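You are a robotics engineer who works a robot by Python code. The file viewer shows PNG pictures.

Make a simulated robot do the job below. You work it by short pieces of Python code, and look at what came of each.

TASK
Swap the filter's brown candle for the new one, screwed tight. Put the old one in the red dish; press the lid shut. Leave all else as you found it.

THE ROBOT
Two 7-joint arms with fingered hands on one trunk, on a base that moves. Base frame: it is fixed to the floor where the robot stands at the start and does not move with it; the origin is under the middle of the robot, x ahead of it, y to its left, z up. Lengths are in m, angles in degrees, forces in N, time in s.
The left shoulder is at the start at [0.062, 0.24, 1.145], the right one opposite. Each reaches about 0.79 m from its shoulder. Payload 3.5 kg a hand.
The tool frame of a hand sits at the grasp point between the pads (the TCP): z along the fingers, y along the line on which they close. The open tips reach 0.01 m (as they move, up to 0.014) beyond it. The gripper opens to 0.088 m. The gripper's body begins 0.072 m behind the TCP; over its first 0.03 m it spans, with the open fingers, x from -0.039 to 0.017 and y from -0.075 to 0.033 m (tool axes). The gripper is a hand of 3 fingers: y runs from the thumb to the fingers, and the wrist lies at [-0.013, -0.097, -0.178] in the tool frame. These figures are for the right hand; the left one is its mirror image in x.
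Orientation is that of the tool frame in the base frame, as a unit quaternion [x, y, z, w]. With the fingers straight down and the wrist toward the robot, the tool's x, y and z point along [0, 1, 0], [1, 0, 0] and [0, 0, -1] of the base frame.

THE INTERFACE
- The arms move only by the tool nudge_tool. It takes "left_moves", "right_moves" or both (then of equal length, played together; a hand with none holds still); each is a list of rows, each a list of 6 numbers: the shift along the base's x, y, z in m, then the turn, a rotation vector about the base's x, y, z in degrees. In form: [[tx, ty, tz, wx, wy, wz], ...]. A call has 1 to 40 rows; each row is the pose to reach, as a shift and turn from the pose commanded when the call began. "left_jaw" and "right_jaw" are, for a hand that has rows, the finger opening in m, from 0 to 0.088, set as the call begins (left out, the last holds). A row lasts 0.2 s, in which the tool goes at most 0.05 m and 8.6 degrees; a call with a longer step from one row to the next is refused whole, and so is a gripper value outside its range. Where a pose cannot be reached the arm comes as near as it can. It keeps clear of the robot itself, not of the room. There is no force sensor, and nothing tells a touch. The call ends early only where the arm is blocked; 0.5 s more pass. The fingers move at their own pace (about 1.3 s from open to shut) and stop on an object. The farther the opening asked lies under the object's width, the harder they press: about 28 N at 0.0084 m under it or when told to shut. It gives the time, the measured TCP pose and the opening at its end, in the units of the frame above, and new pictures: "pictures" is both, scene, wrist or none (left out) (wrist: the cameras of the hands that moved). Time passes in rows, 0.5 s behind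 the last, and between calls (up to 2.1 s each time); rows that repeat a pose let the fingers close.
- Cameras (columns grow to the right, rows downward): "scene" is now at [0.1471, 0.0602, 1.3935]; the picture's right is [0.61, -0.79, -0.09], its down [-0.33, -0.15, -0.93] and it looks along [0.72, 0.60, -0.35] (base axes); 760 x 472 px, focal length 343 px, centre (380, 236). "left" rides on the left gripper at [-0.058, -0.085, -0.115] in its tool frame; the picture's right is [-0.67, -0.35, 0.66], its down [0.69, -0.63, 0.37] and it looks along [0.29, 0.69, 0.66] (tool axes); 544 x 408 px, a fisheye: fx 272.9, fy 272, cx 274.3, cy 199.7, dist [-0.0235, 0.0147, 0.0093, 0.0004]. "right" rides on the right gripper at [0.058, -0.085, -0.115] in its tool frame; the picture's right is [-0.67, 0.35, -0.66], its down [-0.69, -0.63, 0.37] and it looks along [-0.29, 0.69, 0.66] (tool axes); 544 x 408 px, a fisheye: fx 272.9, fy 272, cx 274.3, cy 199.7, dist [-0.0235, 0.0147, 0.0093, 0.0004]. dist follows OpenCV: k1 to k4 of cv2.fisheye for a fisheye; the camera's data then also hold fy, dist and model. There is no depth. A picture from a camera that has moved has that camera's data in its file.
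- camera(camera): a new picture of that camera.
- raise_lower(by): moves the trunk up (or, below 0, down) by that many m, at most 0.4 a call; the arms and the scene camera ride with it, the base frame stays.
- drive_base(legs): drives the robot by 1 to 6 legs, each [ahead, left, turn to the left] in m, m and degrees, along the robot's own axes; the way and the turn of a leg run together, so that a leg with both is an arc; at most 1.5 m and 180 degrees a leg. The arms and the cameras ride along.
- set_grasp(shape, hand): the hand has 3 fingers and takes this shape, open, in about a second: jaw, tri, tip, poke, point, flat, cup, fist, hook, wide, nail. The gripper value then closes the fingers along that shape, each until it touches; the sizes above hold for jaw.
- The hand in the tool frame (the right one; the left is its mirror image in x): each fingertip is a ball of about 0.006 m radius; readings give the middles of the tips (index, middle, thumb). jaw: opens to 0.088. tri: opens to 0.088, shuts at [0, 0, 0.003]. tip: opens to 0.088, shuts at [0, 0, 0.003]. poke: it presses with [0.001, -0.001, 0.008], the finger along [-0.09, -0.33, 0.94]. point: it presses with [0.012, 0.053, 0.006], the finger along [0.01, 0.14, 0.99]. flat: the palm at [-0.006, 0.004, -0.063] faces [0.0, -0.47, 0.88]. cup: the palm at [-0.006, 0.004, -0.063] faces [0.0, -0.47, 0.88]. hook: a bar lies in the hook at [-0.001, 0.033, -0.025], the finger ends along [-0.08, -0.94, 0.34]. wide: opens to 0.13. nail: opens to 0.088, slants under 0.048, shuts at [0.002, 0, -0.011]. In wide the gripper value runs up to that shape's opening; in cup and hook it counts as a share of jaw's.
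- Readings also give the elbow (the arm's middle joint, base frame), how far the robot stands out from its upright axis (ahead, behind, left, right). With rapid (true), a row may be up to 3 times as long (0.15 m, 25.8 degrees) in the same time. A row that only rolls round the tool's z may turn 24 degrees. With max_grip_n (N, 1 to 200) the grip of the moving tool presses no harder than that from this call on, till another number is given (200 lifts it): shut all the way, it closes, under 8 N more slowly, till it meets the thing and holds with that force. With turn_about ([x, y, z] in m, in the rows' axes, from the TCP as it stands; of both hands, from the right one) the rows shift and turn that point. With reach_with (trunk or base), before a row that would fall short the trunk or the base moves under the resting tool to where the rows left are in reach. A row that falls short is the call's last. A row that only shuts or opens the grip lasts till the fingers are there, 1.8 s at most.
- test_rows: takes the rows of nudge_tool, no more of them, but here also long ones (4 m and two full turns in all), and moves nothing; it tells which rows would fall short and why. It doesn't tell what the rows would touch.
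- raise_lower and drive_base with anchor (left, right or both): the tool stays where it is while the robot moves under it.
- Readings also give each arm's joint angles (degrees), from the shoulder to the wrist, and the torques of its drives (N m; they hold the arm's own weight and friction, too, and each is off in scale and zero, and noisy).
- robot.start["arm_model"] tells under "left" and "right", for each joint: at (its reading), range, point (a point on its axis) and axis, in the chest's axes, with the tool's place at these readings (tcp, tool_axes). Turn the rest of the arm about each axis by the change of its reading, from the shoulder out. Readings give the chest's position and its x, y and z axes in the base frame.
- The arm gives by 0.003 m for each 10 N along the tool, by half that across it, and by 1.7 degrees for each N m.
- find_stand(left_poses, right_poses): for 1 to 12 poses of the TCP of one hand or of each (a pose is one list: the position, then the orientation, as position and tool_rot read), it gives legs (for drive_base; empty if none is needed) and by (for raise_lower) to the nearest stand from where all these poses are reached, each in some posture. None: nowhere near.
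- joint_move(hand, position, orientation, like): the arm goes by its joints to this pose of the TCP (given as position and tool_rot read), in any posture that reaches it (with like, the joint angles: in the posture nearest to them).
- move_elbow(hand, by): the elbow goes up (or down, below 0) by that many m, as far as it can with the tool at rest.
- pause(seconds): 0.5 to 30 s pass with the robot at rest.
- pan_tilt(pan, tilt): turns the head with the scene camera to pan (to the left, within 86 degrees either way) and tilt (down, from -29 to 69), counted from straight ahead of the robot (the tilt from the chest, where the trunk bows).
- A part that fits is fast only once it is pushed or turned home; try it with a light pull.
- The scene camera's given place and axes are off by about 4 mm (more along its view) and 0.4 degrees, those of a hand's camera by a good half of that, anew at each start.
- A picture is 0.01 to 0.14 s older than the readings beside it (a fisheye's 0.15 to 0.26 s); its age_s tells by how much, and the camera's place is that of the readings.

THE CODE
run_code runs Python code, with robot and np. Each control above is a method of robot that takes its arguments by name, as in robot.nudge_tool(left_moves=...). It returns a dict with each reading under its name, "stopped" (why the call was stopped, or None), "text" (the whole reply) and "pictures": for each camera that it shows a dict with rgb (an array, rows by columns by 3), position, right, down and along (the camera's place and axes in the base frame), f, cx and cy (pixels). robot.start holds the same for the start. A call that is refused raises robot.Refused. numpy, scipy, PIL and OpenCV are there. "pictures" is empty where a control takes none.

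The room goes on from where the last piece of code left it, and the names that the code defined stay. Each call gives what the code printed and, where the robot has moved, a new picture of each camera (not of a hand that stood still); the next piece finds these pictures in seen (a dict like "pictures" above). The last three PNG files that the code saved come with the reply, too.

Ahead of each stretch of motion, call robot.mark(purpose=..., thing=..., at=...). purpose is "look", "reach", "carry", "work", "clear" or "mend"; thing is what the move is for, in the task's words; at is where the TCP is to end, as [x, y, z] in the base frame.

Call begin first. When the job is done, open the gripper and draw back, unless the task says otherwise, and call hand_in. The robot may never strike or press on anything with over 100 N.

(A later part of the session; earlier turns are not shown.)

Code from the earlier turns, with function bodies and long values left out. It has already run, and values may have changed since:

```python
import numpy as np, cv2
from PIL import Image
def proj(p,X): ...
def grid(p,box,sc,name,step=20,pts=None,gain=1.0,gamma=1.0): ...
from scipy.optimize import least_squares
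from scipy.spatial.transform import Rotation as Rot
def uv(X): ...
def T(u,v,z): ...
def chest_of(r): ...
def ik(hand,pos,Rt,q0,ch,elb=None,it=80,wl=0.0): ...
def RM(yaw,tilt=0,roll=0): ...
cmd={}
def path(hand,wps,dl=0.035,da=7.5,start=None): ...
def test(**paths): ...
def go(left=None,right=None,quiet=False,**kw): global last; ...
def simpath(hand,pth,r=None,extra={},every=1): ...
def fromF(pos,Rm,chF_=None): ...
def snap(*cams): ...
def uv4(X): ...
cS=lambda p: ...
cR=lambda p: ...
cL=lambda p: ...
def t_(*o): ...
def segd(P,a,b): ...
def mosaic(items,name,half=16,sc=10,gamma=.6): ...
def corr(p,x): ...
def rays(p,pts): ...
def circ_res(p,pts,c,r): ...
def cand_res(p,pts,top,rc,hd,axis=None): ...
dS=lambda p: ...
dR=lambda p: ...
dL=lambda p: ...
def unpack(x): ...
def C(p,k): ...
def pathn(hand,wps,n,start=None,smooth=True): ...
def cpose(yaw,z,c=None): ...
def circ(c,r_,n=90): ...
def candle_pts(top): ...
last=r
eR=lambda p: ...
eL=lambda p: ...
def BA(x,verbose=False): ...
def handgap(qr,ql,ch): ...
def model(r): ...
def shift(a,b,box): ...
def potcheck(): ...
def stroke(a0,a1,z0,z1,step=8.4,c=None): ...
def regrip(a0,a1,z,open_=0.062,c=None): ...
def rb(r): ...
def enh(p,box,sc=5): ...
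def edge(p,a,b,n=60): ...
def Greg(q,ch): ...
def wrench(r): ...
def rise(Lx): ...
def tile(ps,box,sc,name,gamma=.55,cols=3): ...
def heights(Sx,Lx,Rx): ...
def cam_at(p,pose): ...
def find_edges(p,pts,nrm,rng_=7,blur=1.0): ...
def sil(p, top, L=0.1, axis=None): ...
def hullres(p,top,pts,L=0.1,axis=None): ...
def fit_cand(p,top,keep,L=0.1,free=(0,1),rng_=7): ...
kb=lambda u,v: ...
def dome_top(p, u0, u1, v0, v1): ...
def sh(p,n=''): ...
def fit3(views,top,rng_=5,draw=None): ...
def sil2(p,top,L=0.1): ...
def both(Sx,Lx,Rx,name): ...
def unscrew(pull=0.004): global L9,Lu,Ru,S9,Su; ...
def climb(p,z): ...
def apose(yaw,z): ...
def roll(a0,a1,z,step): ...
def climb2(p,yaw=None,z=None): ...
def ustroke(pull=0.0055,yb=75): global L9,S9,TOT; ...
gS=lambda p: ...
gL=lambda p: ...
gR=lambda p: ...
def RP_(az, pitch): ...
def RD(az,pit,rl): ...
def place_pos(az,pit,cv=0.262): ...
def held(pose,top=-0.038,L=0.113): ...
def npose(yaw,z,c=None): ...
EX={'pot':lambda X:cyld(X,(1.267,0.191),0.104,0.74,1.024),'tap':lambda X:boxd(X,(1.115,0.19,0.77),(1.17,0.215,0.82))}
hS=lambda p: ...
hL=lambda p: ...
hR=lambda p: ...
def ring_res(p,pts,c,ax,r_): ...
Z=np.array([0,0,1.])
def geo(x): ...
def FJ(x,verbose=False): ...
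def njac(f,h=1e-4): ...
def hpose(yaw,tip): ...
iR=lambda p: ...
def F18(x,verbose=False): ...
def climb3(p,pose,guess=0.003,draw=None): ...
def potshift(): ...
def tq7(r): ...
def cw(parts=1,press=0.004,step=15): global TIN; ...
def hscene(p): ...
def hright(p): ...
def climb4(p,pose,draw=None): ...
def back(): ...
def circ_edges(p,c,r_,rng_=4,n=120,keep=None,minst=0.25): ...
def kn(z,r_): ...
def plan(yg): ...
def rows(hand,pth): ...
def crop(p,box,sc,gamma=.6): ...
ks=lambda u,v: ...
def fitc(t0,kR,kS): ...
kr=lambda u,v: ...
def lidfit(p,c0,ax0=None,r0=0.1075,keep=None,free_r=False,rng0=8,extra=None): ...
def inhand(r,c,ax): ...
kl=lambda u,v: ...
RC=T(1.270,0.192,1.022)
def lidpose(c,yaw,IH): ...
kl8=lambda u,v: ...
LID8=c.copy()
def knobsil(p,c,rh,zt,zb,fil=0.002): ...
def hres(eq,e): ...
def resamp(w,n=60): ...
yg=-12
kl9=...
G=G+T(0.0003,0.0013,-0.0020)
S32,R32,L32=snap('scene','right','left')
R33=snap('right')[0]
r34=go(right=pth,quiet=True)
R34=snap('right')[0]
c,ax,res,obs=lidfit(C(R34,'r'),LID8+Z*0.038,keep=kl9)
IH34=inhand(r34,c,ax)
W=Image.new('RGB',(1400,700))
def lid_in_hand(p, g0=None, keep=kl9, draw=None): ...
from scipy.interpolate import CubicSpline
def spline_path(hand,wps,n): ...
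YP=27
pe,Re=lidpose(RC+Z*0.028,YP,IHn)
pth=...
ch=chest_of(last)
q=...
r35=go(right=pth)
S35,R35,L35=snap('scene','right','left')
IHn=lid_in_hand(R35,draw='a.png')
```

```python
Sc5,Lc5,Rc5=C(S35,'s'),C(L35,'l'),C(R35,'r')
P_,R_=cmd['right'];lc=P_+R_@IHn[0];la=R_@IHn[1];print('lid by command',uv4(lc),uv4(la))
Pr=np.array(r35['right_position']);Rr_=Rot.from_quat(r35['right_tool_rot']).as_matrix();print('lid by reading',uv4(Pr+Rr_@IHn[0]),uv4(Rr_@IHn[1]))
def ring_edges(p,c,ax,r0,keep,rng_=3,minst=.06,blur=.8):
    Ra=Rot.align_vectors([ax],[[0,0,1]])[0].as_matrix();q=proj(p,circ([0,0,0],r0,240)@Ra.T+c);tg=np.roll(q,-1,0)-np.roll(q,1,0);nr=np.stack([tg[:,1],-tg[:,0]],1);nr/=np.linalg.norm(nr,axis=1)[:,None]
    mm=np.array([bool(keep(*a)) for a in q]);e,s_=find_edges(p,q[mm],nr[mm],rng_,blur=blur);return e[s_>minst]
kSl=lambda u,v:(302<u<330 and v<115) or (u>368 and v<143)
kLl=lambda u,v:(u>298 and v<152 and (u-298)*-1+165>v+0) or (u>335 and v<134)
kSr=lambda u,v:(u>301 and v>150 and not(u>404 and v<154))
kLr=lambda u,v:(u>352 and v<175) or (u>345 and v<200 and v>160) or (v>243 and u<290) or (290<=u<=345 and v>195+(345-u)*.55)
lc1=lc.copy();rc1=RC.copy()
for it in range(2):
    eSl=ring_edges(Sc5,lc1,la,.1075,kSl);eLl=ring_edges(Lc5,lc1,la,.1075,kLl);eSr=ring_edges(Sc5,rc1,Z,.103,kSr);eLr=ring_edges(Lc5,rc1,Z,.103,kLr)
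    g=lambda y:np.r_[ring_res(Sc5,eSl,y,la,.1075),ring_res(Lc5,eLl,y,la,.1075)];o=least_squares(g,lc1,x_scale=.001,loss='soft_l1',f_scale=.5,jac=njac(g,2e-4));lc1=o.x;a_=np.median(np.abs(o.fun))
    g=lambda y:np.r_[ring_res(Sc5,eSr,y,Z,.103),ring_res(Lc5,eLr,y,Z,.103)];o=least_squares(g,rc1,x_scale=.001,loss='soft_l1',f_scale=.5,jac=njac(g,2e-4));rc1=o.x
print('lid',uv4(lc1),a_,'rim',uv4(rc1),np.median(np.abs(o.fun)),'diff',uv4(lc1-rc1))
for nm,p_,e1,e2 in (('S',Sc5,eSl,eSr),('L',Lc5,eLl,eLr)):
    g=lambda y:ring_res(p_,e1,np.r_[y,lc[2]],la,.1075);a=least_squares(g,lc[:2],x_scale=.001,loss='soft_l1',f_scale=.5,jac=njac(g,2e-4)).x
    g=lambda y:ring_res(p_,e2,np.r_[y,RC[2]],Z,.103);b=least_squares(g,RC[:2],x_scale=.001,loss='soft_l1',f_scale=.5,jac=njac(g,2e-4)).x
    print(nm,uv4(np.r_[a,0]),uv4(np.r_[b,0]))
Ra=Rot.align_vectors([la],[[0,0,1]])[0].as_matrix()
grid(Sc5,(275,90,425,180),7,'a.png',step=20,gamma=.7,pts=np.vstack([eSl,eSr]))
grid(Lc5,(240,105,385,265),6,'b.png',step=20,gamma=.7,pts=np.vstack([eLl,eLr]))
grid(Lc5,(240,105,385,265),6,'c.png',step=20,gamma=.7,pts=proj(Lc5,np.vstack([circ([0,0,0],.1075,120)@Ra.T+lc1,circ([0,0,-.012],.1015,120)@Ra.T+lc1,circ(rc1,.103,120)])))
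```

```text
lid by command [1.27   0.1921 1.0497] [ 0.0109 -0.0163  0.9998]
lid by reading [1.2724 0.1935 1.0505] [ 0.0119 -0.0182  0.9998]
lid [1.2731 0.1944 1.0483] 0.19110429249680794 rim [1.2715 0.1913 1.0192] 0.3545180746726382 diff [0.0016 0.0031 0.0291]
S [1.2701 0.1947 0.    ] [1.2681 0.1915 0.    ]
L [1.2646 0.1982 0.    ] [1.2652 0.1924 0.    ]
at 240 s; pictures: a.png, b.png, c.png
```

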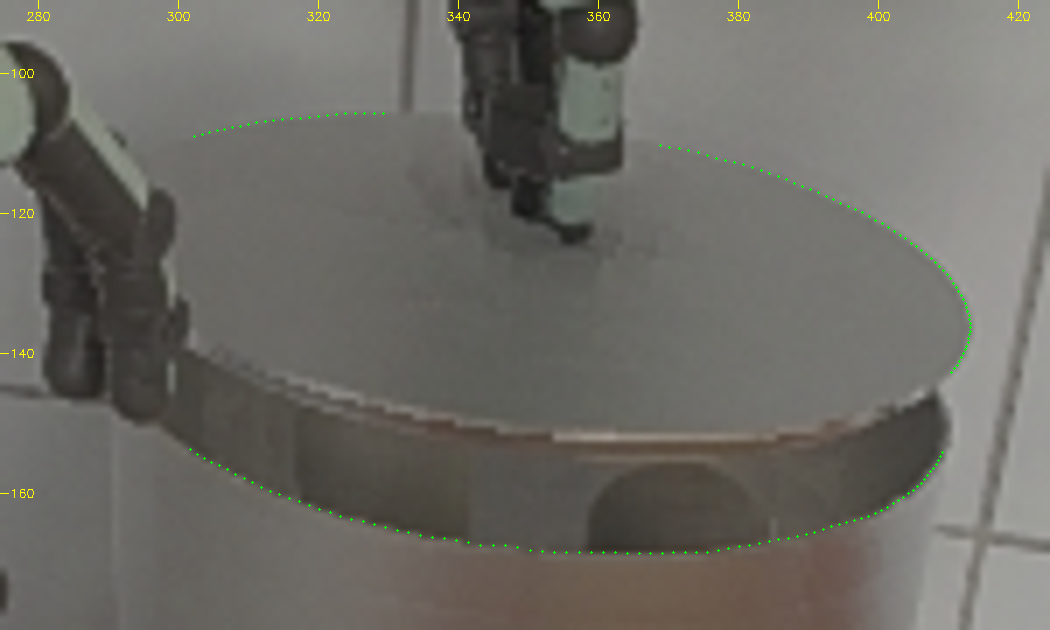

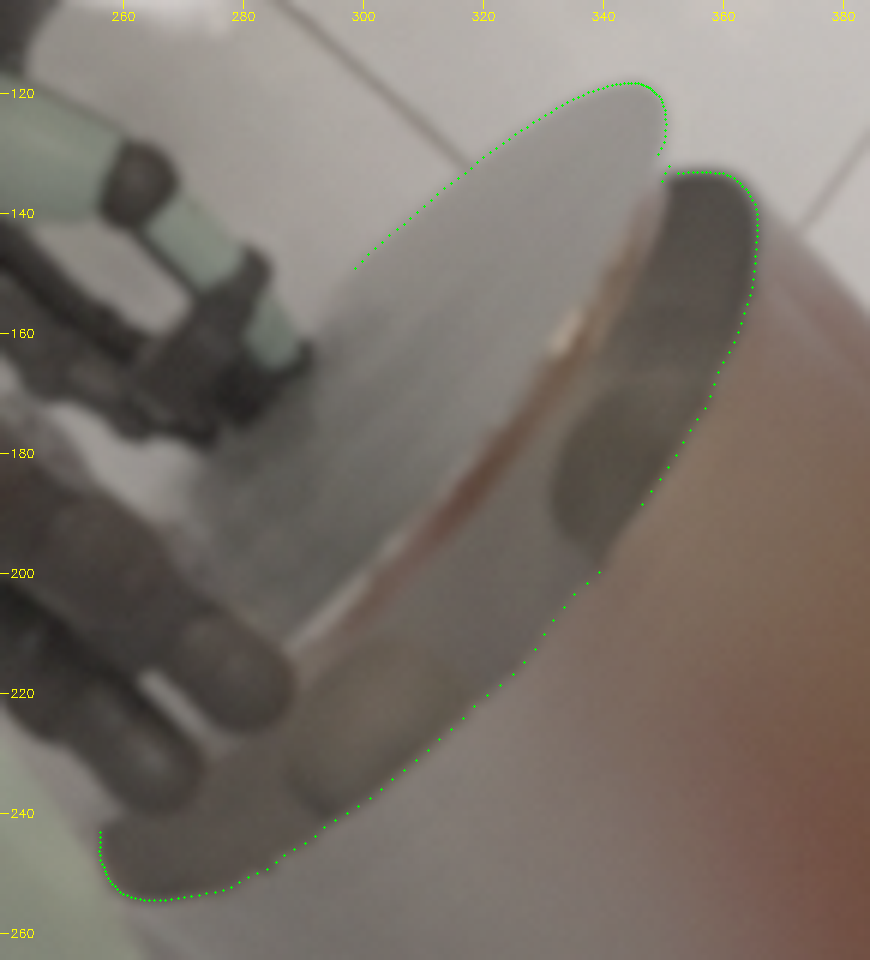

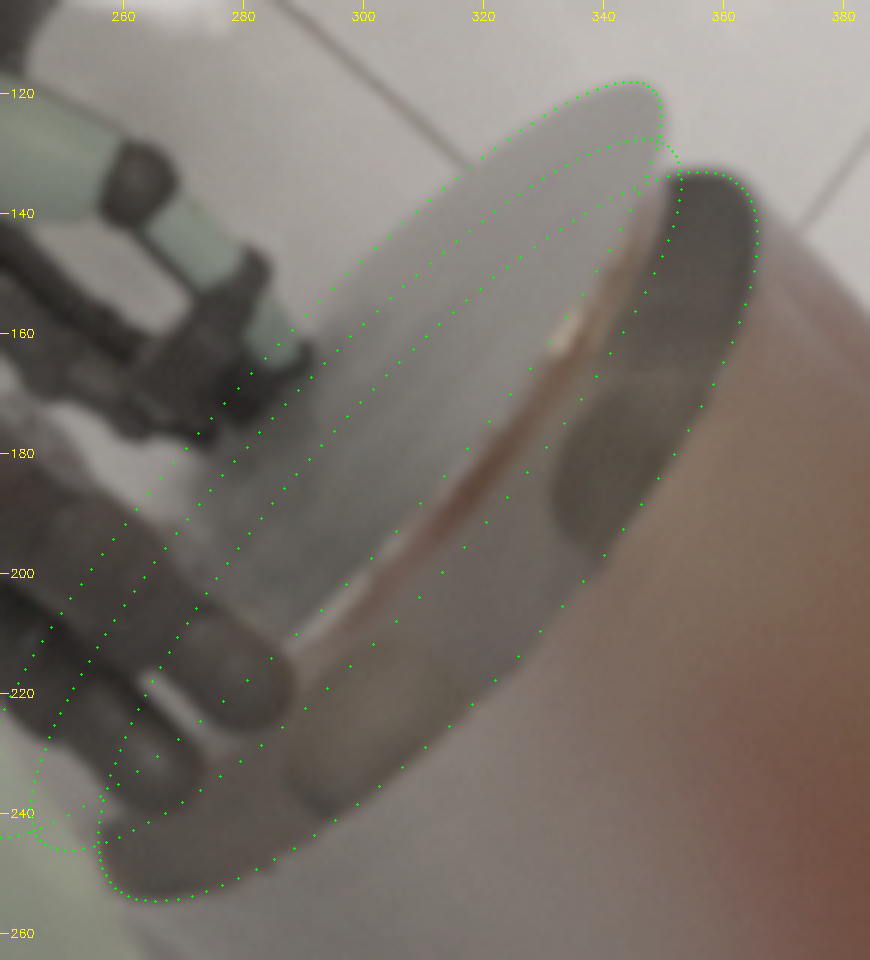

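```python
LC=T(1.269,0.1903,0)
def lp(z): return lidpose(LC+Z*z,YP,IHn)
pth=path('right',[(*lp(1.040),0.006),(*lp(1.026),0.004)])
t=test(right=pth)
r36=go(right=pth,quiet=True);rb(r36);wrench(r36);print(r36['right_fingertips'])
S36,R36,L36=snap('scene','right','left')
print([np.round(a,4) for a in lid_in_hand(R36)],potshift())
grid(S36,(275,80,425,200),7,'b.png',step=20,gamma=.7)
grid(L36,(220,90,400,290),5,'c.png',step=20,gamma=.7)
```

```text
TEST {'right': 6} every row is in reach
t 241.8 None [1.2685 0.1937 1.0433] err [-0.0005  0.0014 -0.0006] yaw 27.2 open 0.0189 tq [18.12, 6.46, 6.15, -2.22, -0.54, -0.29, -0.02] el [ 0.972 -0.044  1.151]
  hand exerts F(u,v,z) [-3.  -4.9  1.4] M [ 0.32 -0.18 -0.05] dt [ 0.01  2.37  0.87 -0.43 -0.25 -0.53  0.04]
[[0.0048, 0.0153, 0.0031], [-0.0093, 0.0111, 0.003], [0.0001, -0.0183, 0.0013]]
[array([-0.0011, -0.0008,  0.0179]), array([-0.0343, -0.0081, -0.9994]), np.float64(0.0947)] [ 0.2  0.2 -1.   1. ]
at 242 s; pictures: scene, right, b.png, c.png
```

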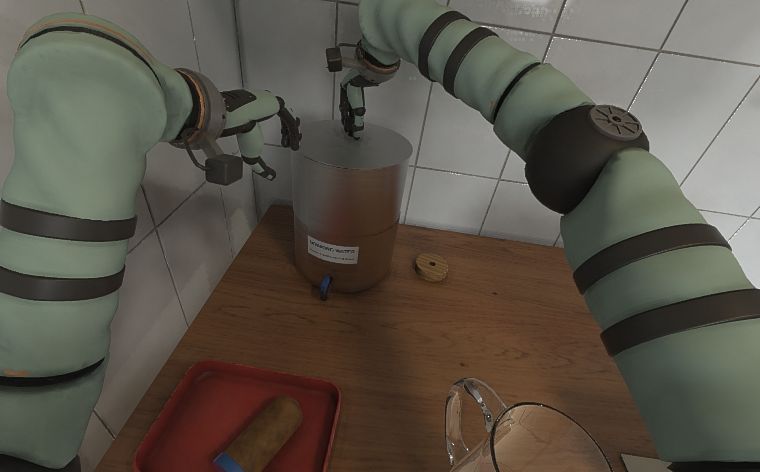

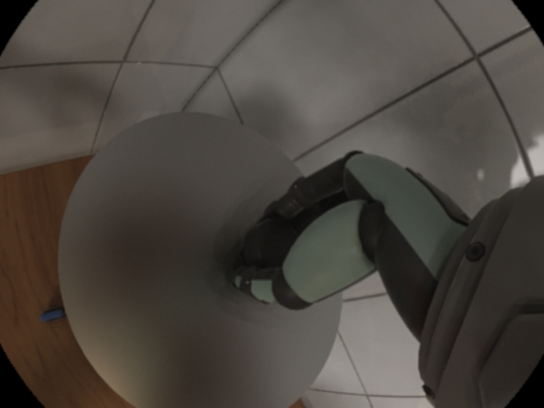

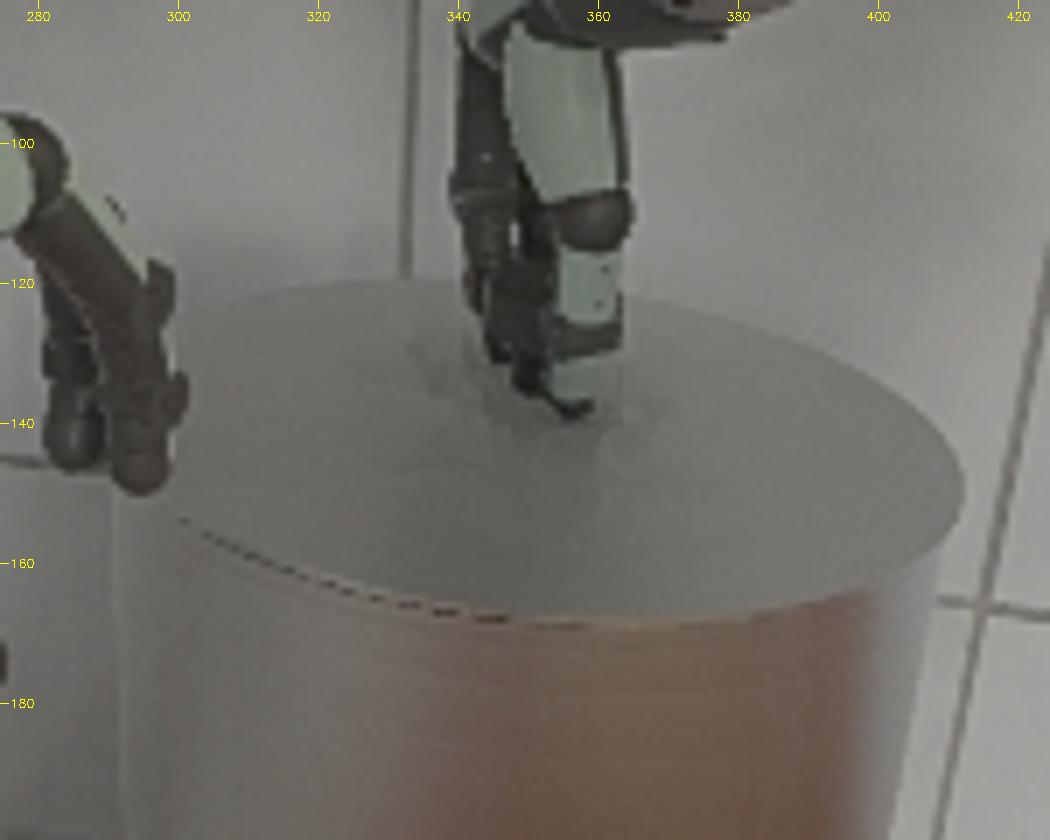

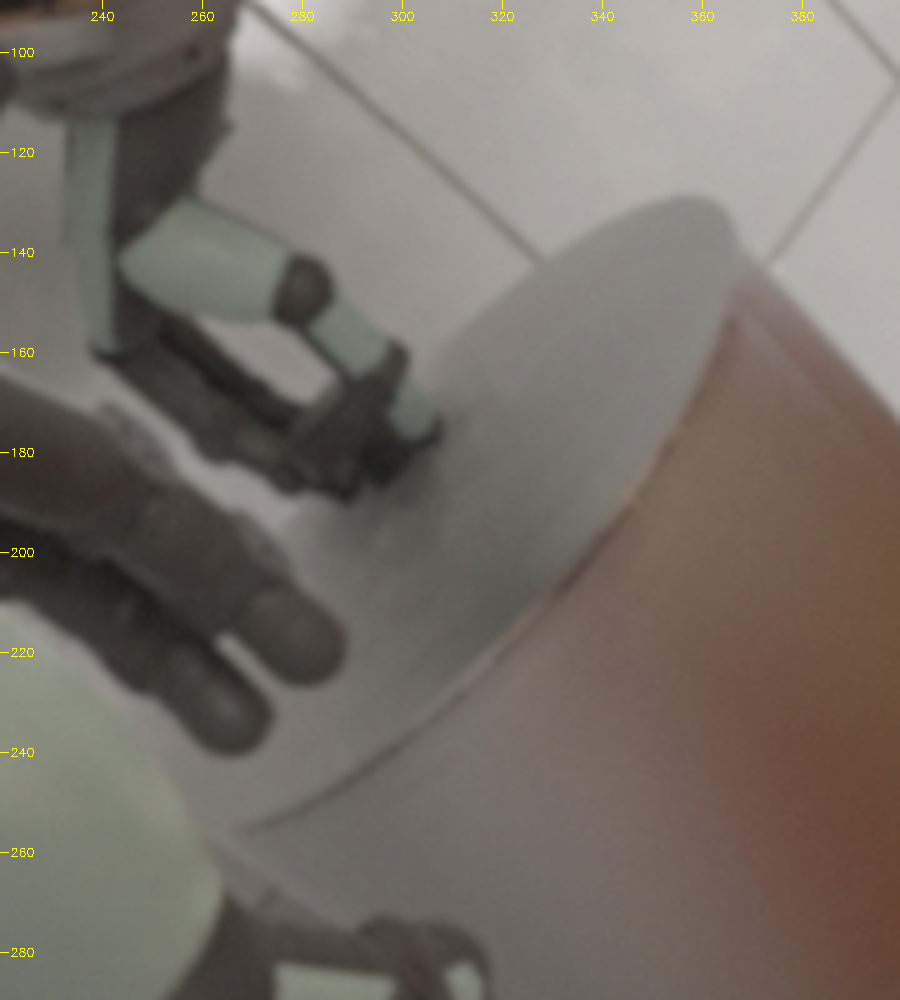

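```python
robot.mark(purpose='work',thing='lid',at=[float(a) for a in lp(1.022)[0]])
def lidz(Sx,Lx,c0=None):
    Sc,Lc=C(Sx,'s'),C(Lx,'l');c=T(1.271,0.192,1.023) if c0 is None else c0.copy()
    kS=lambda u,v:(302<u<336 and v<130) or (u>368 and v<157)
    kL=lambda u,v:(u>314 and v<160 and v<160-(u-314)*.3) or (u>355 and v<140)
    for it in range(2):
        e1=ring_edges(Sc,c,Z,.1075,kS,rng_=4);e2=ring_edges(Lc,c,Z,.1075,kL,rng_=5)
        g=lambda y:np.r_[ring_res(Sc,e1,y,Z,.1075),ring_res(Lc,e2,y,Z,.1075)];o=least_squares(g,c,x_scale=.001,loss='soft_l1',f_scale=.5,jac=njac(g,2e-4));c=o.x
    return uv4(c),round(float(np.median(np.abs(o.fun))),2)
print('before',lidz(S36,L36))
pth=path('right',[(*lp(1.012),0.004)])
r37=go(right=pth,quiet=True);rb(r37);wrench(r37);print(r37['right_fingertips'])
S37,R37,L37=snap('scene','right','left')
print([np.round(a,4) for a in lid_in_hand(R37)],potshift(),lidz(S37,L37))
grid(S37,(275,80,425,200),7,'b.png',step=20,gamma=.7)
grid(L37,(220,90,400,290),5,'c.png',step=20,gamma=.7)
```

```text
before (array([1.2661, 0.1926, 1.0254]), 0.08)
t 243.1 None [1.2663 0.1927 1.041 ] err [-0.0027  0.0004  0.0111] yaw 27.1 open 0.0198 tq [0.97, -0.14, -0.72, 1.89, 0.9, -1.98, -0.32] el [ 0.974 -0.047  1.151]
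  hand exerts F(u,v,z) [ -6.8  -2.8 -28.3] M [ 0.28 -0.41  0.08] dt [-17.16  -4.31  -6.04   3.66   1.19  -2.22  -0.26]
[[0.0056, 0.0165, 0.0033], [-0.01, 0.0126, 0.0022], [-0.0014, -0.0158, 0.0021]]
[array([-0.0014,  0.001 ,  0.0177]), array([-2.860e-02, -2.000e-04, -9.996e-01]), np.float64(0.0964)] [-0.3 -0.4 -1.5  0.3] (array([1.2687, 0.193 , 1.0229]), 0.12)
at 243 s; pictures: scene, b.png, c.png
```

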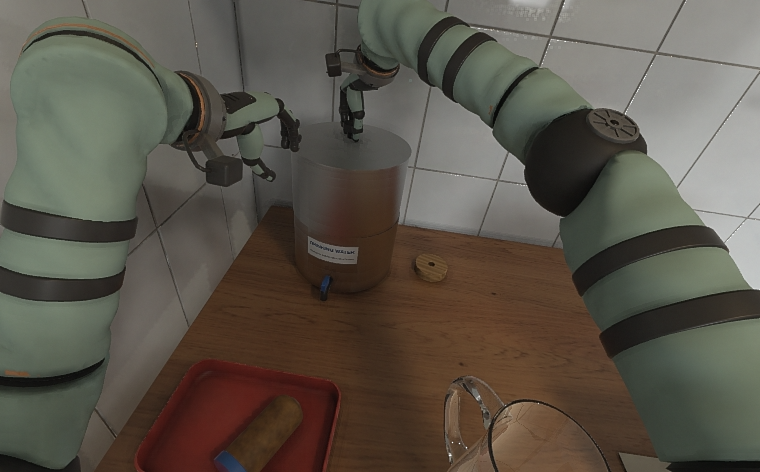

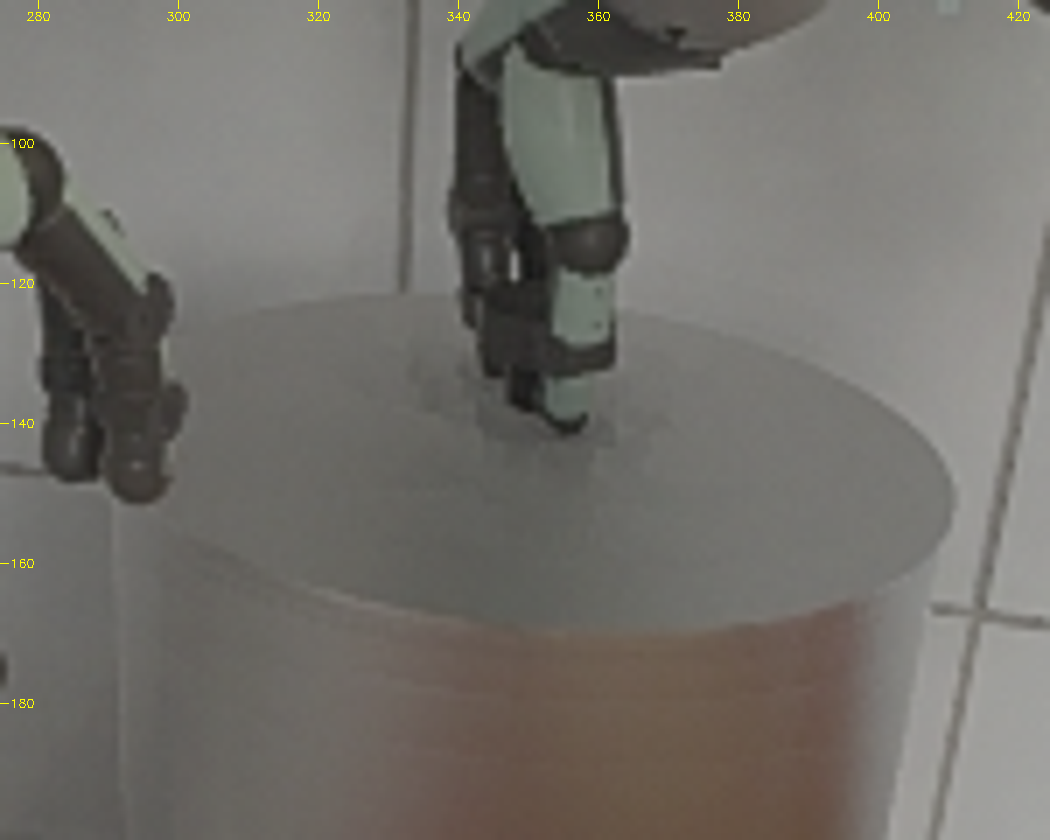

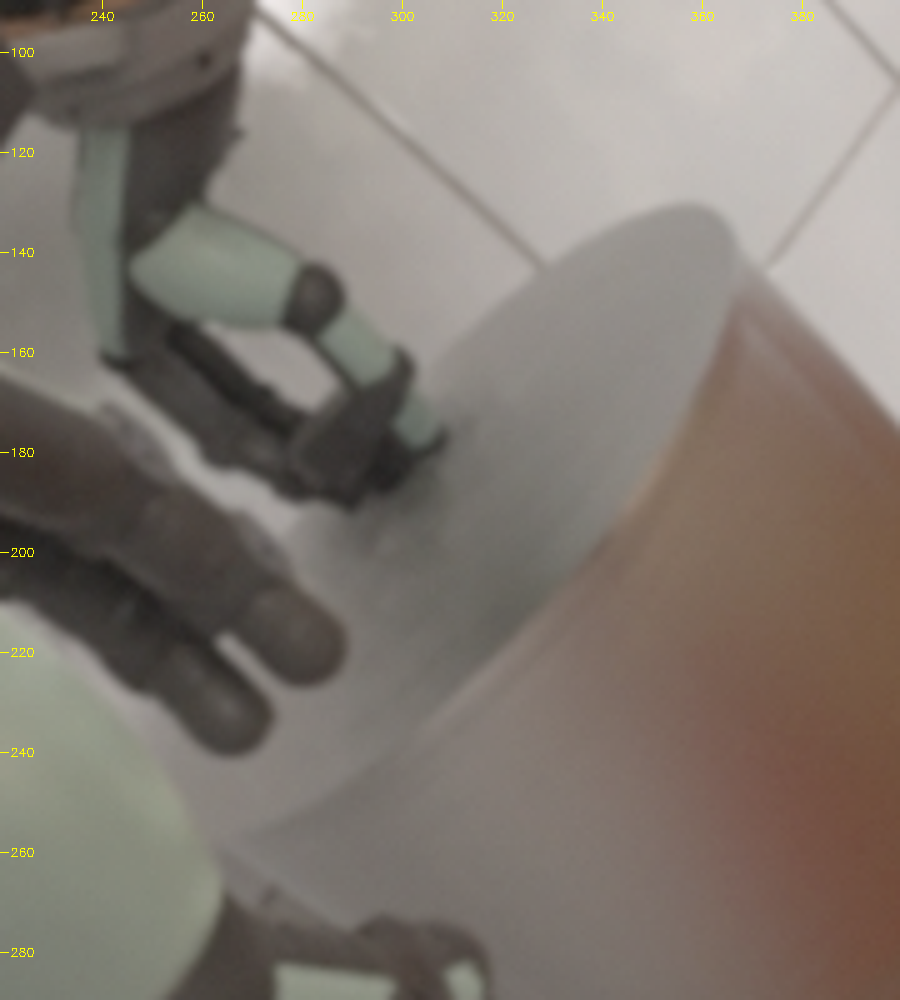

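```python
p_,R_=lp(1.0055)
r38=go(right=path('right',[(p_+T(0.001,0,0),R_,0.0035)])+[(p_+T(0.001,0,0),R_)],quiet=True);rb(r38);wrench(r38);print(r38['right_fingertips'])
S38,R38,L38=snap('scene','right','left')
print([np.round(a,4) for a in lid_in_hand(R38)],potshift(),lidz(S38,L38))
if not r38['stopped']:
    robot.mark(purpose='work',thing='lid',at=[float(a) for a in lp(1.027)[0]])
    pth=path('right',[(*lp(1.022),0.006),(*lp(1.0275),0.003)])
    r39=go(right=pth,quiet=True);rb(r39);wrench(r39);print(r39['right_fingertips'])
    S39,R39,L39=snap('scene','right','left')
    print([np.round(a,4) for a in lid_in_hand(R39)],potshift(),lidz(S39,L39))
    grid(S39,(275,80,425,260),6,'b.png',step=20,gamma=.7)
    grid(L39,(220,90,450,320),4.5,'c.png',step=20,gamma=.7)
```

```text
t 243.7 None [1.2657 0.1925 1.0409] err [-0.0043  0.0002  0.0175] yaw 27.1 open 0.0207 tq [-6.55, -2.37, -2.13, 2.6, 1.35, -2.46, -0.46] el [ 0.975 -0.044  1.15 ]
  hand exerts F(u,v,z) [ -4.6  -1.5 -39.3] M [ 0.39 -0.1   0.36] dt [-24.71  -6.57  -7.4    4.34   1.64  -2.7   -0.4 ]
[[0.0051, 0.017, 0.0028], [-0.01, 0.0126, 0.0022], [-0.0014, -0.0158, 0.0021]]
[array([-0.0014,  0.0015,  0.0176]), array([-0.0273,  0.0047, -0.9996]), np.float64(0.0859)] [-0.5 -0.8 -1.7 -0.2] (array([1.2697, 0.1926, 1.0229]), 0.12)
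t 245.8 None [1.2687 0.1933 1.0434] err [-0.0003  0.001  -0.002 ] yaw 27.1 open 0.0192 tq [18.47, 4.78, 6.78, -1.12, -0.2, 0.25, 0.09] el [ 0.975 -0.044  1.152]
  hand exerts F(u,v,z) [-3.5 -1.6  0.9] M [ 0.3  -0.36 -0.12] dt [0.3  0.65 1.6  0.54 0.09 0.01 0.15]
[[0.0057, 0.0148, 0.003], [-0.0092, 0.012, 0.0035], [-0.0007, -0.0171, 0.0026]]
[array([-0.0008, -0.0005,  0.0179]), array([-3.750e-02, -8.000e-04, -9.993e-01]), np.float64(0.1027)] [ 0.   0.5 -0.9  1.1] (array([1.268 , 0.1923, 1.0256]), 0.14)
at 246 s; pictures: scene, b.png, c.png
```

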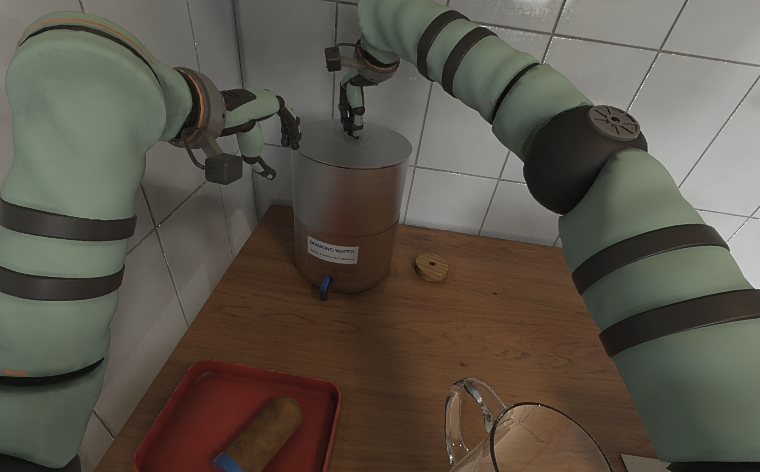

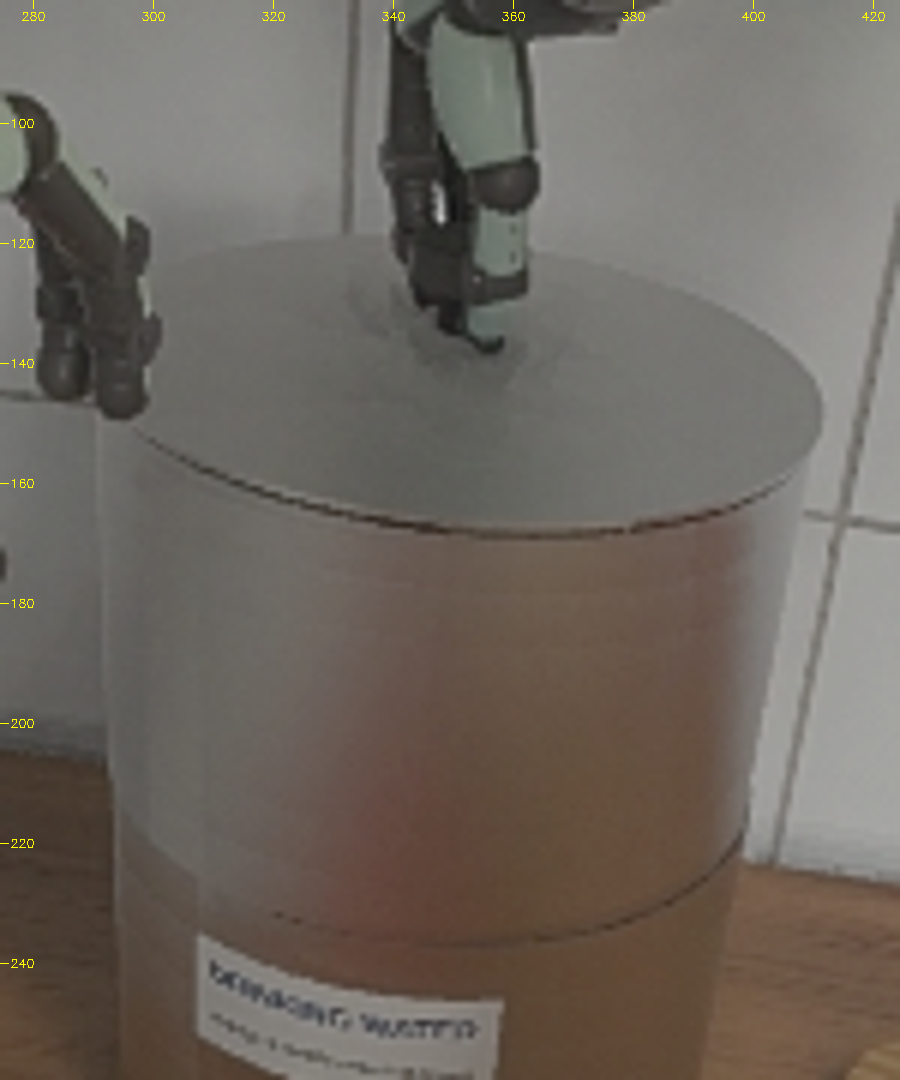

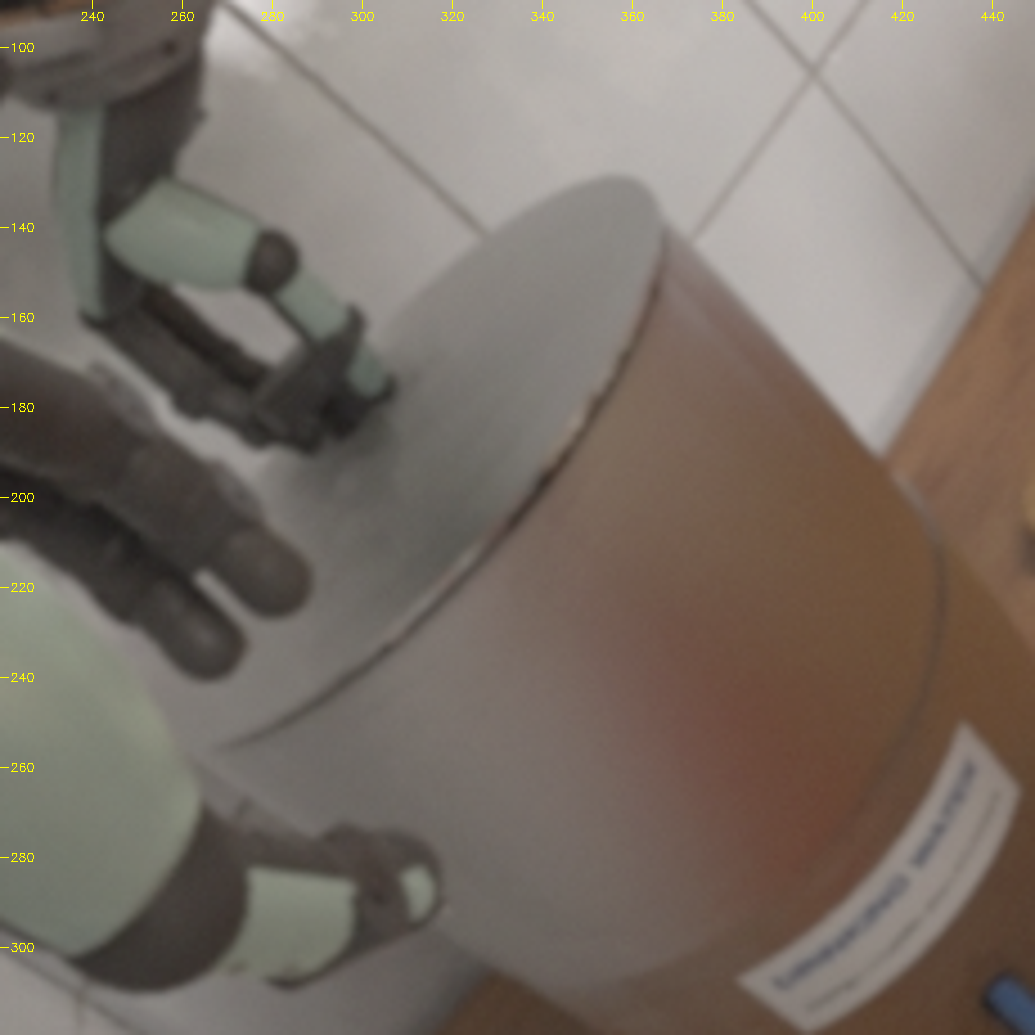

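```python
def aligned(ref,p,boxes):
    d=np.mean([np.array(shift(ref,p,b)[0]) for b in boxes],0);M=np.float32([[1,0,-d[0]],[0,1,-d[1]]])
    return d,cv2.warpAffine(p['rgb'],M,p['rgb'].shape[1::-1],flags=cv2.INTER_CUBIC)
bxL=[(380,245,450,322),(385,85,420,125)]
AL={n:aligned(L35,globals()[n],bxL) for n in ('L23','L35','L36','L37','L38','L39')}
print({k:v[0].round(2) for k,v in AL.items()})
def crop2(rgb,box,sc,lo=40,hi=190):
    a=np.clip((rgb.astype(float)-lo)/(hi-lo),0,1)**.8*255;im=Image.fromarray(a.astype(np.uint8)).crop(box);return im.resize((int(im.width*sc),int(im.height*sc)),Image.BICUBIC)
W=Image.new('RGB',(1440,1120))
rimq=proj(Lc5,circ(rc1,.103,200))
for i,n in enumerate(('L23','L36','L38','L39')):
    box=(300,120,390,260);im=np.array(crop2(AL[n][1],box,4))
    W.paste(Image.fromarray(im),(i*360,0))
    for u_,v_ in rimq: cv2.circle(im,(int((u_-box[0]+.5)*4),int((v_-box[1]+.5)*4)),0,(0,255,0),-1)
    W.paste(Image.fromarray(im),(i*360,560))
W.save('a.png')
W=Image.new('RGB',(1440,1200))
for i,n in enumerate(('L23','L36','L38','L39')):
    box=(340,122,385,160);im=np.array(crop2(AL[n][1],box,15.7))
    for u_,v_ in rimq: cv2.circle(im,(int((u_-box[0]+.5)*15.7),int((v_-box[1]+.5)*15.7)),1,(0,255,0),-1)
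    W.paste(Image.fromarray(im),((i%2)*720,(i//2)*600))
W.save('b.png')
```

```text
{'L23': array([0.1, 0.1]), 'L35': array([0., 0.]), 'L36': array([ 0.  , -0.15]), 'L37': array([-0.65,  0.15]), 'L38': array([-0.4,  0.4]), 'L39': array([0.3, 0.2])}
at 246 s; pictures: a.png, b.png
```

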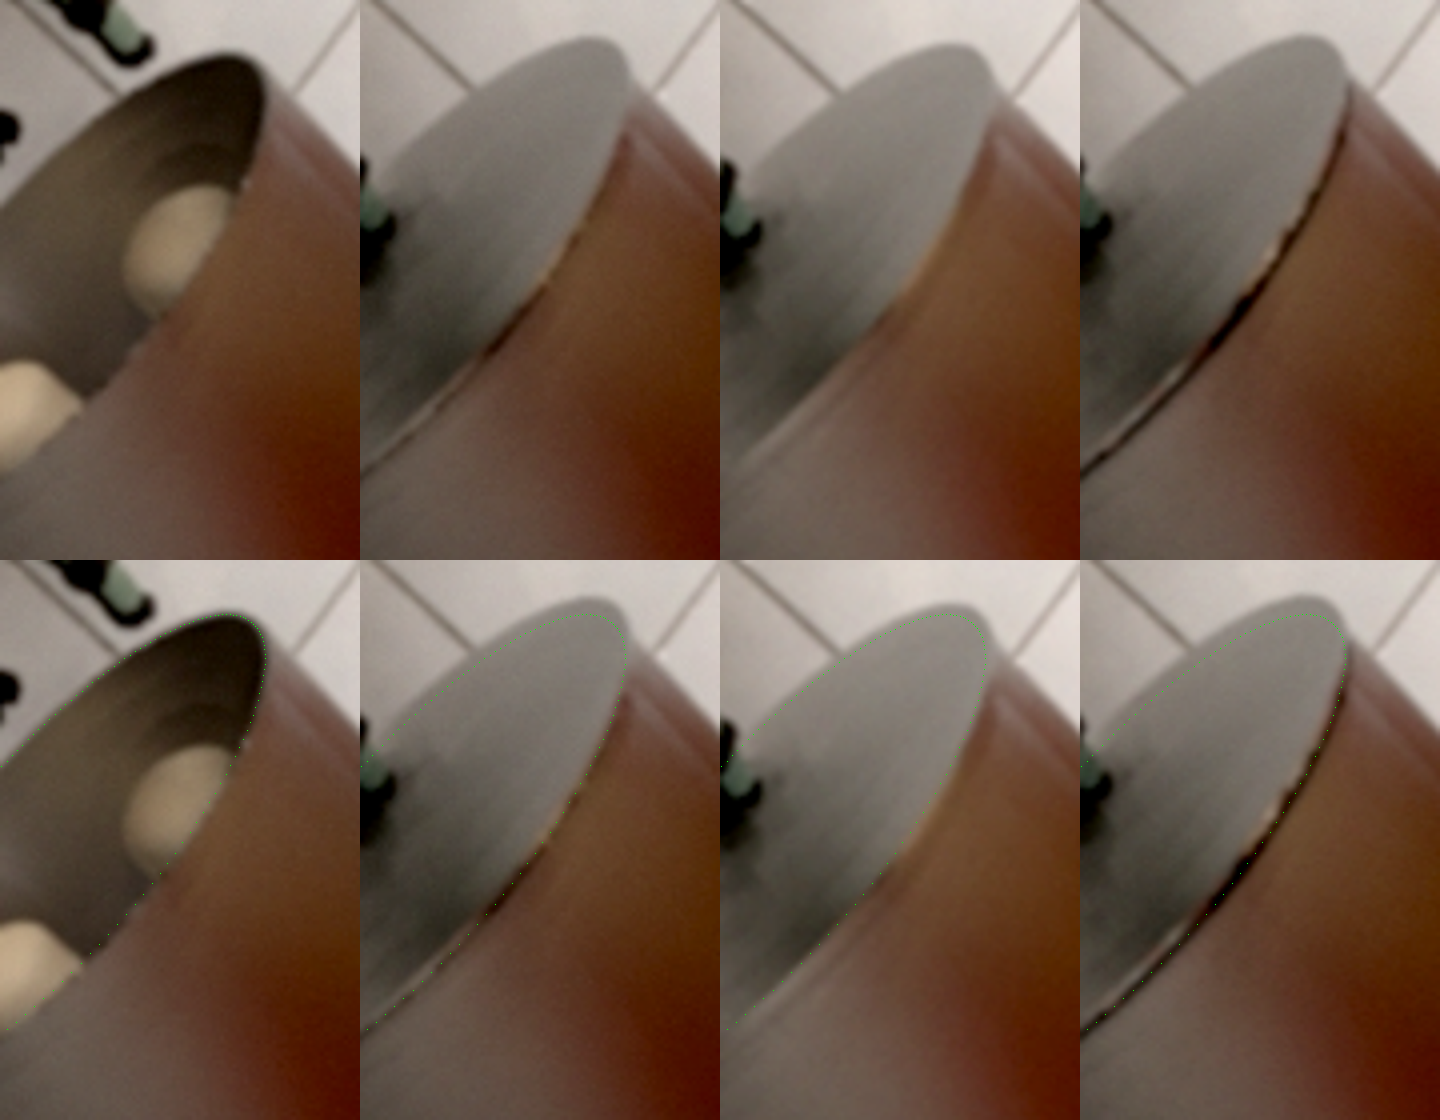

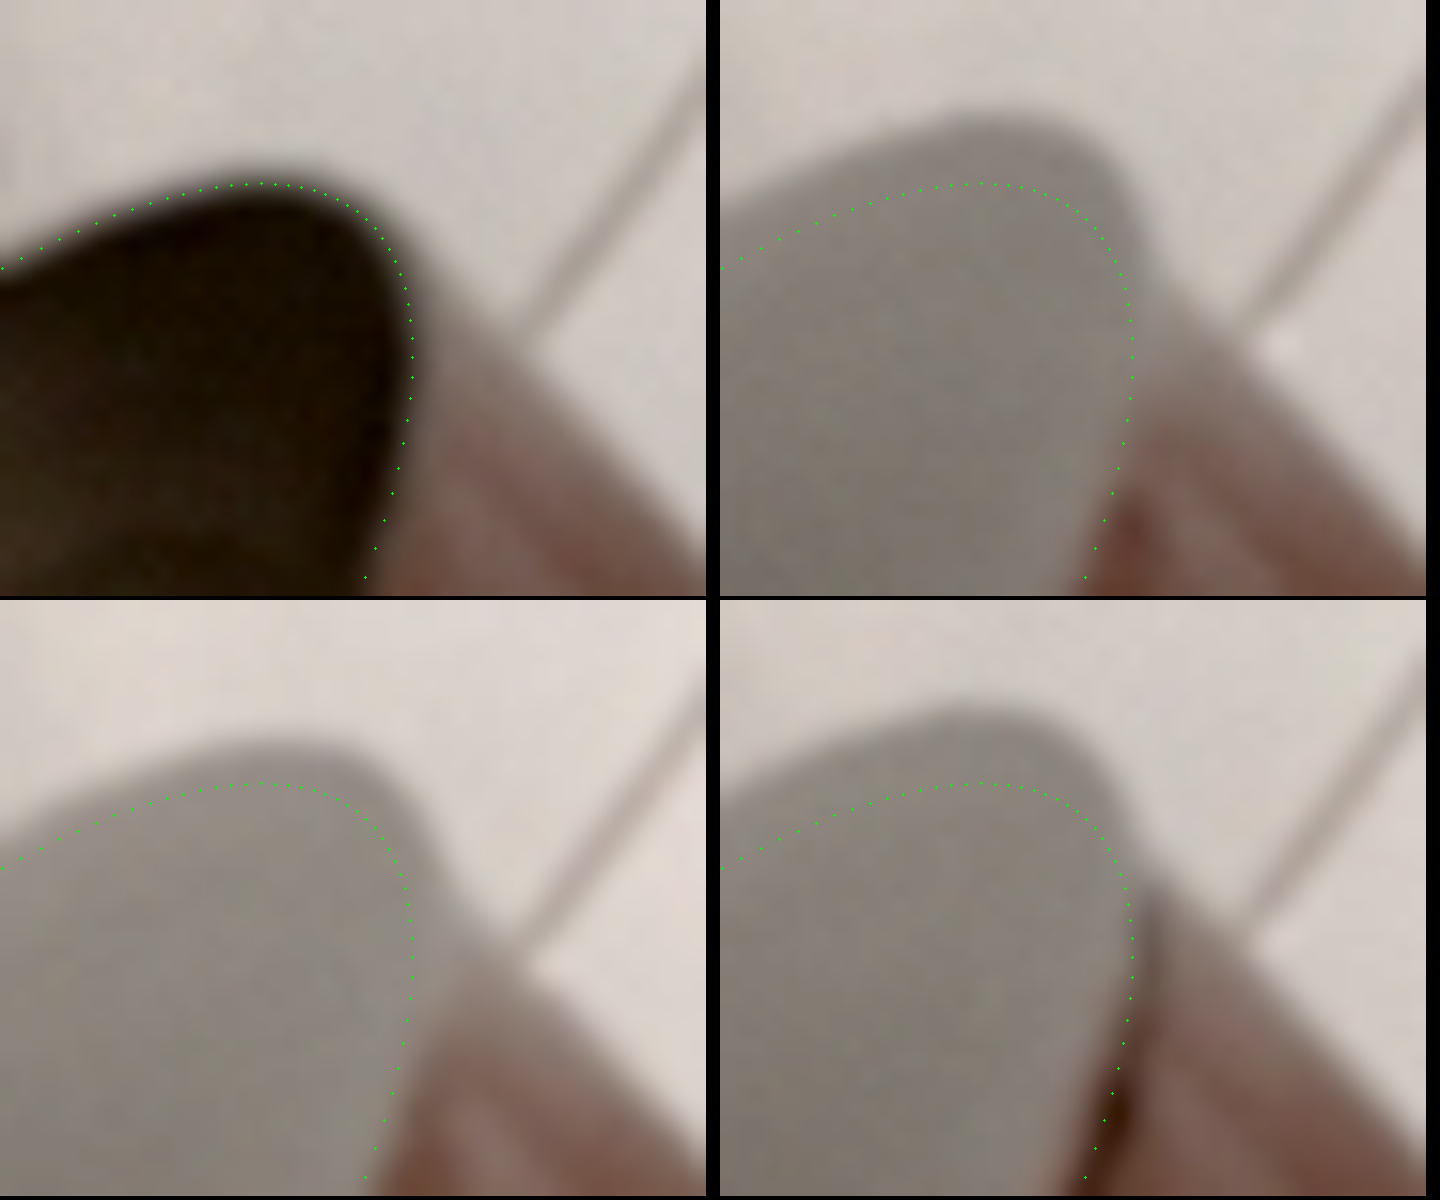

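```python
robot.mark(purpose='work',thing='lid',at=[float(a) for a in lp(1.023)[0]])
p_,R_=lp(1.001);p_=p_+T(0.002,0.0005,0)
pth=path('right',[(lp(1.020)[0]+T(0.0005,0.0005,0),R_,0.004),(p_,R_,0.005)]);pth+=[pth[-1]]*2
r40=go(right=pth,quiet=True);rb(r40);wrench(r40);print(r40['right_fingertips'])
S40,R40,L40=snap('scene','right','left')
print([np.round(a,4) for a in lid_in_hand(R40)],potshift(),lidz(S40,L40))
def lq(z): 
    p_,R_=lp(z);return (p_+T(0.0,0.0008,0),R_)
if not r40['stopped']:
    pth=path('right',[(*lq(1.018),0.007),(*lq(1.0228),0.003)])
    r41=go(right=pth,quiet=True);rb(r41);wrench(r41);print(r41['right_fingertips'])
    S41,R41,L41=snap('scene','right','left')
    print([np.round(a,4) for a in lid_in_hand(R41)],potshift(),lidz(S41,L41))
    W=Image.new('RGB',(1440,1120))
    for i,n in enumerate(('L38','L39','L40','L41')):
        d,im=aligned(L35,globals()[n],bxL);box=(300,120,390,260);im=np.array(crop2(im,box,4))
        W.paste(Image.fromarray(im),(i*360,0))
        for u_,v_ in rimq: cv2.circle(im,(int((u_-box[0]+.5)*4),int((v_-box[1]+.5)*4)),0,(0,255,0),-1)
        W.paste(Image.fromarray(im),(i*360,560))
    W.save('a.png')
```

```text
STOPPED stopped in row 8 (right hand): the arm was blocked; the commanded pose is now the measured one
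t 248.0 stopped in row 8 (right hand): the arm was blocked; the commanded pose is now the measured one [1.2707 0.1936 1.0415] err [0. 0. 0.] yaw 26.8 open 0.021 tq [13.75, 3.51, 4.49, -1.03, -0.19, -0.05, -0.05] el [ 0.975 -0.046  1.151]
  hand exerts F(u,v,z) [ 0.2 -0.2 -6.6] M [ 0.18 -0.13 -0.01] dt [-4.4  -0.67 -0.83  0.53  0.1  -0.29  0.01]
[[0.006, 0.0129, 0.0023], [-0.0091, 0.0109, 0.0029], [-0.0015, -0.0186, 0.0028]]
[array([-0.002 , -0.0026,  0.0175]), array([-0.0172,  0.0102, -0.9998]), np.float64(0.0804)] [ 0.1 -0.1 -0.6  1.2] (array([1.2658, 0.1928, 1.0258]), 0.5)
at 248 s; pictures: scene
```

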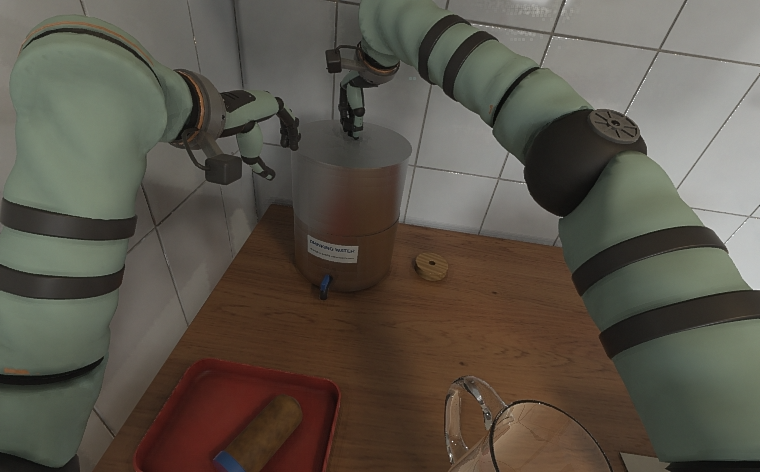

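```python
S41,R41,L41=snap('scene','right','left')
print([np.round(a,4) for a in lid_in_hand(R41)],potshift(),lidz(S41,L41))
print(r40['text'][:400]);print(uv4(cmd['right'][0]),uv4(cmd['right'][1][:,2]),uv4(lp(1.023)[0]),uv4(lp(1.023)[1][:,2]))
W=Image.new('RGB',(1440,1120))
for i,n in enumerate(('L38','L39','L40','L41')):
    d,im=aligned(L35,globals()[n],bxL);print(n,d);box=(300,120,390,260);im=np.array(crop2(im,box,4))
    W.paste(Image.fromarray(im),(i*360,0))
    for u_,v_ in rimq: cv2.circle(im,(int((u_-box[0]+.5)*4),int((v_-box[1]+.5)*4)),0,(0,255,0),-1)
    W.paste(Image.fromarray(im),(i*360,560))
W.save('a.png')
grid(S41,(275,80,425,260),6,'b.png',step=20,gamma=.7)
```

```text
[array([-0.002 , -0.0026,  0.0175]), array([-0.0161,  0.0089, -0.9998]), np.float64(0.0822)] [ 0.1 -0.1 -0.6  1.2] (array([1.2659, 0.1928, 1.0258]), 0.46)
clock: 248.0
left_position: [0.9813, 0.5124, 1.0636]
left_tool_rot: [0.715, 0.65, 0.177, 0.188]
left_opening: 0.0358
left_shape: jaw
left_fingertips: [[-0.0052, 0.0244, 0.0028], [0.0089, 0.0243, 0.0028], [-0.0002, -0.0252, 0.0018]]
left_joint angles: [86.8, -1.8, -2.5, 85.1, 57.5, -98.0, 26.3]
left_joint torques: [14.07, 1.16, 0.98, 3.69, 0.07, 0.43, 0.05]
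left_elbow: [0.6372, 0.5229, 0.9463]
righ
[1.2707 0.1936 1.0415] [ 0.0128 -0.0128 -0.9998] [1.269  0.1923 1.0409] [ 0.0062 -0.0317 -0.9995]
L38 [-0.40000001  0.39999999]
L39 [0.3 0.2]
L40 [-0.94999999 -1.99999994]
L41 [-0.94999999 -1.99999994]
at 248 s; pictures: a.png, b.png
```

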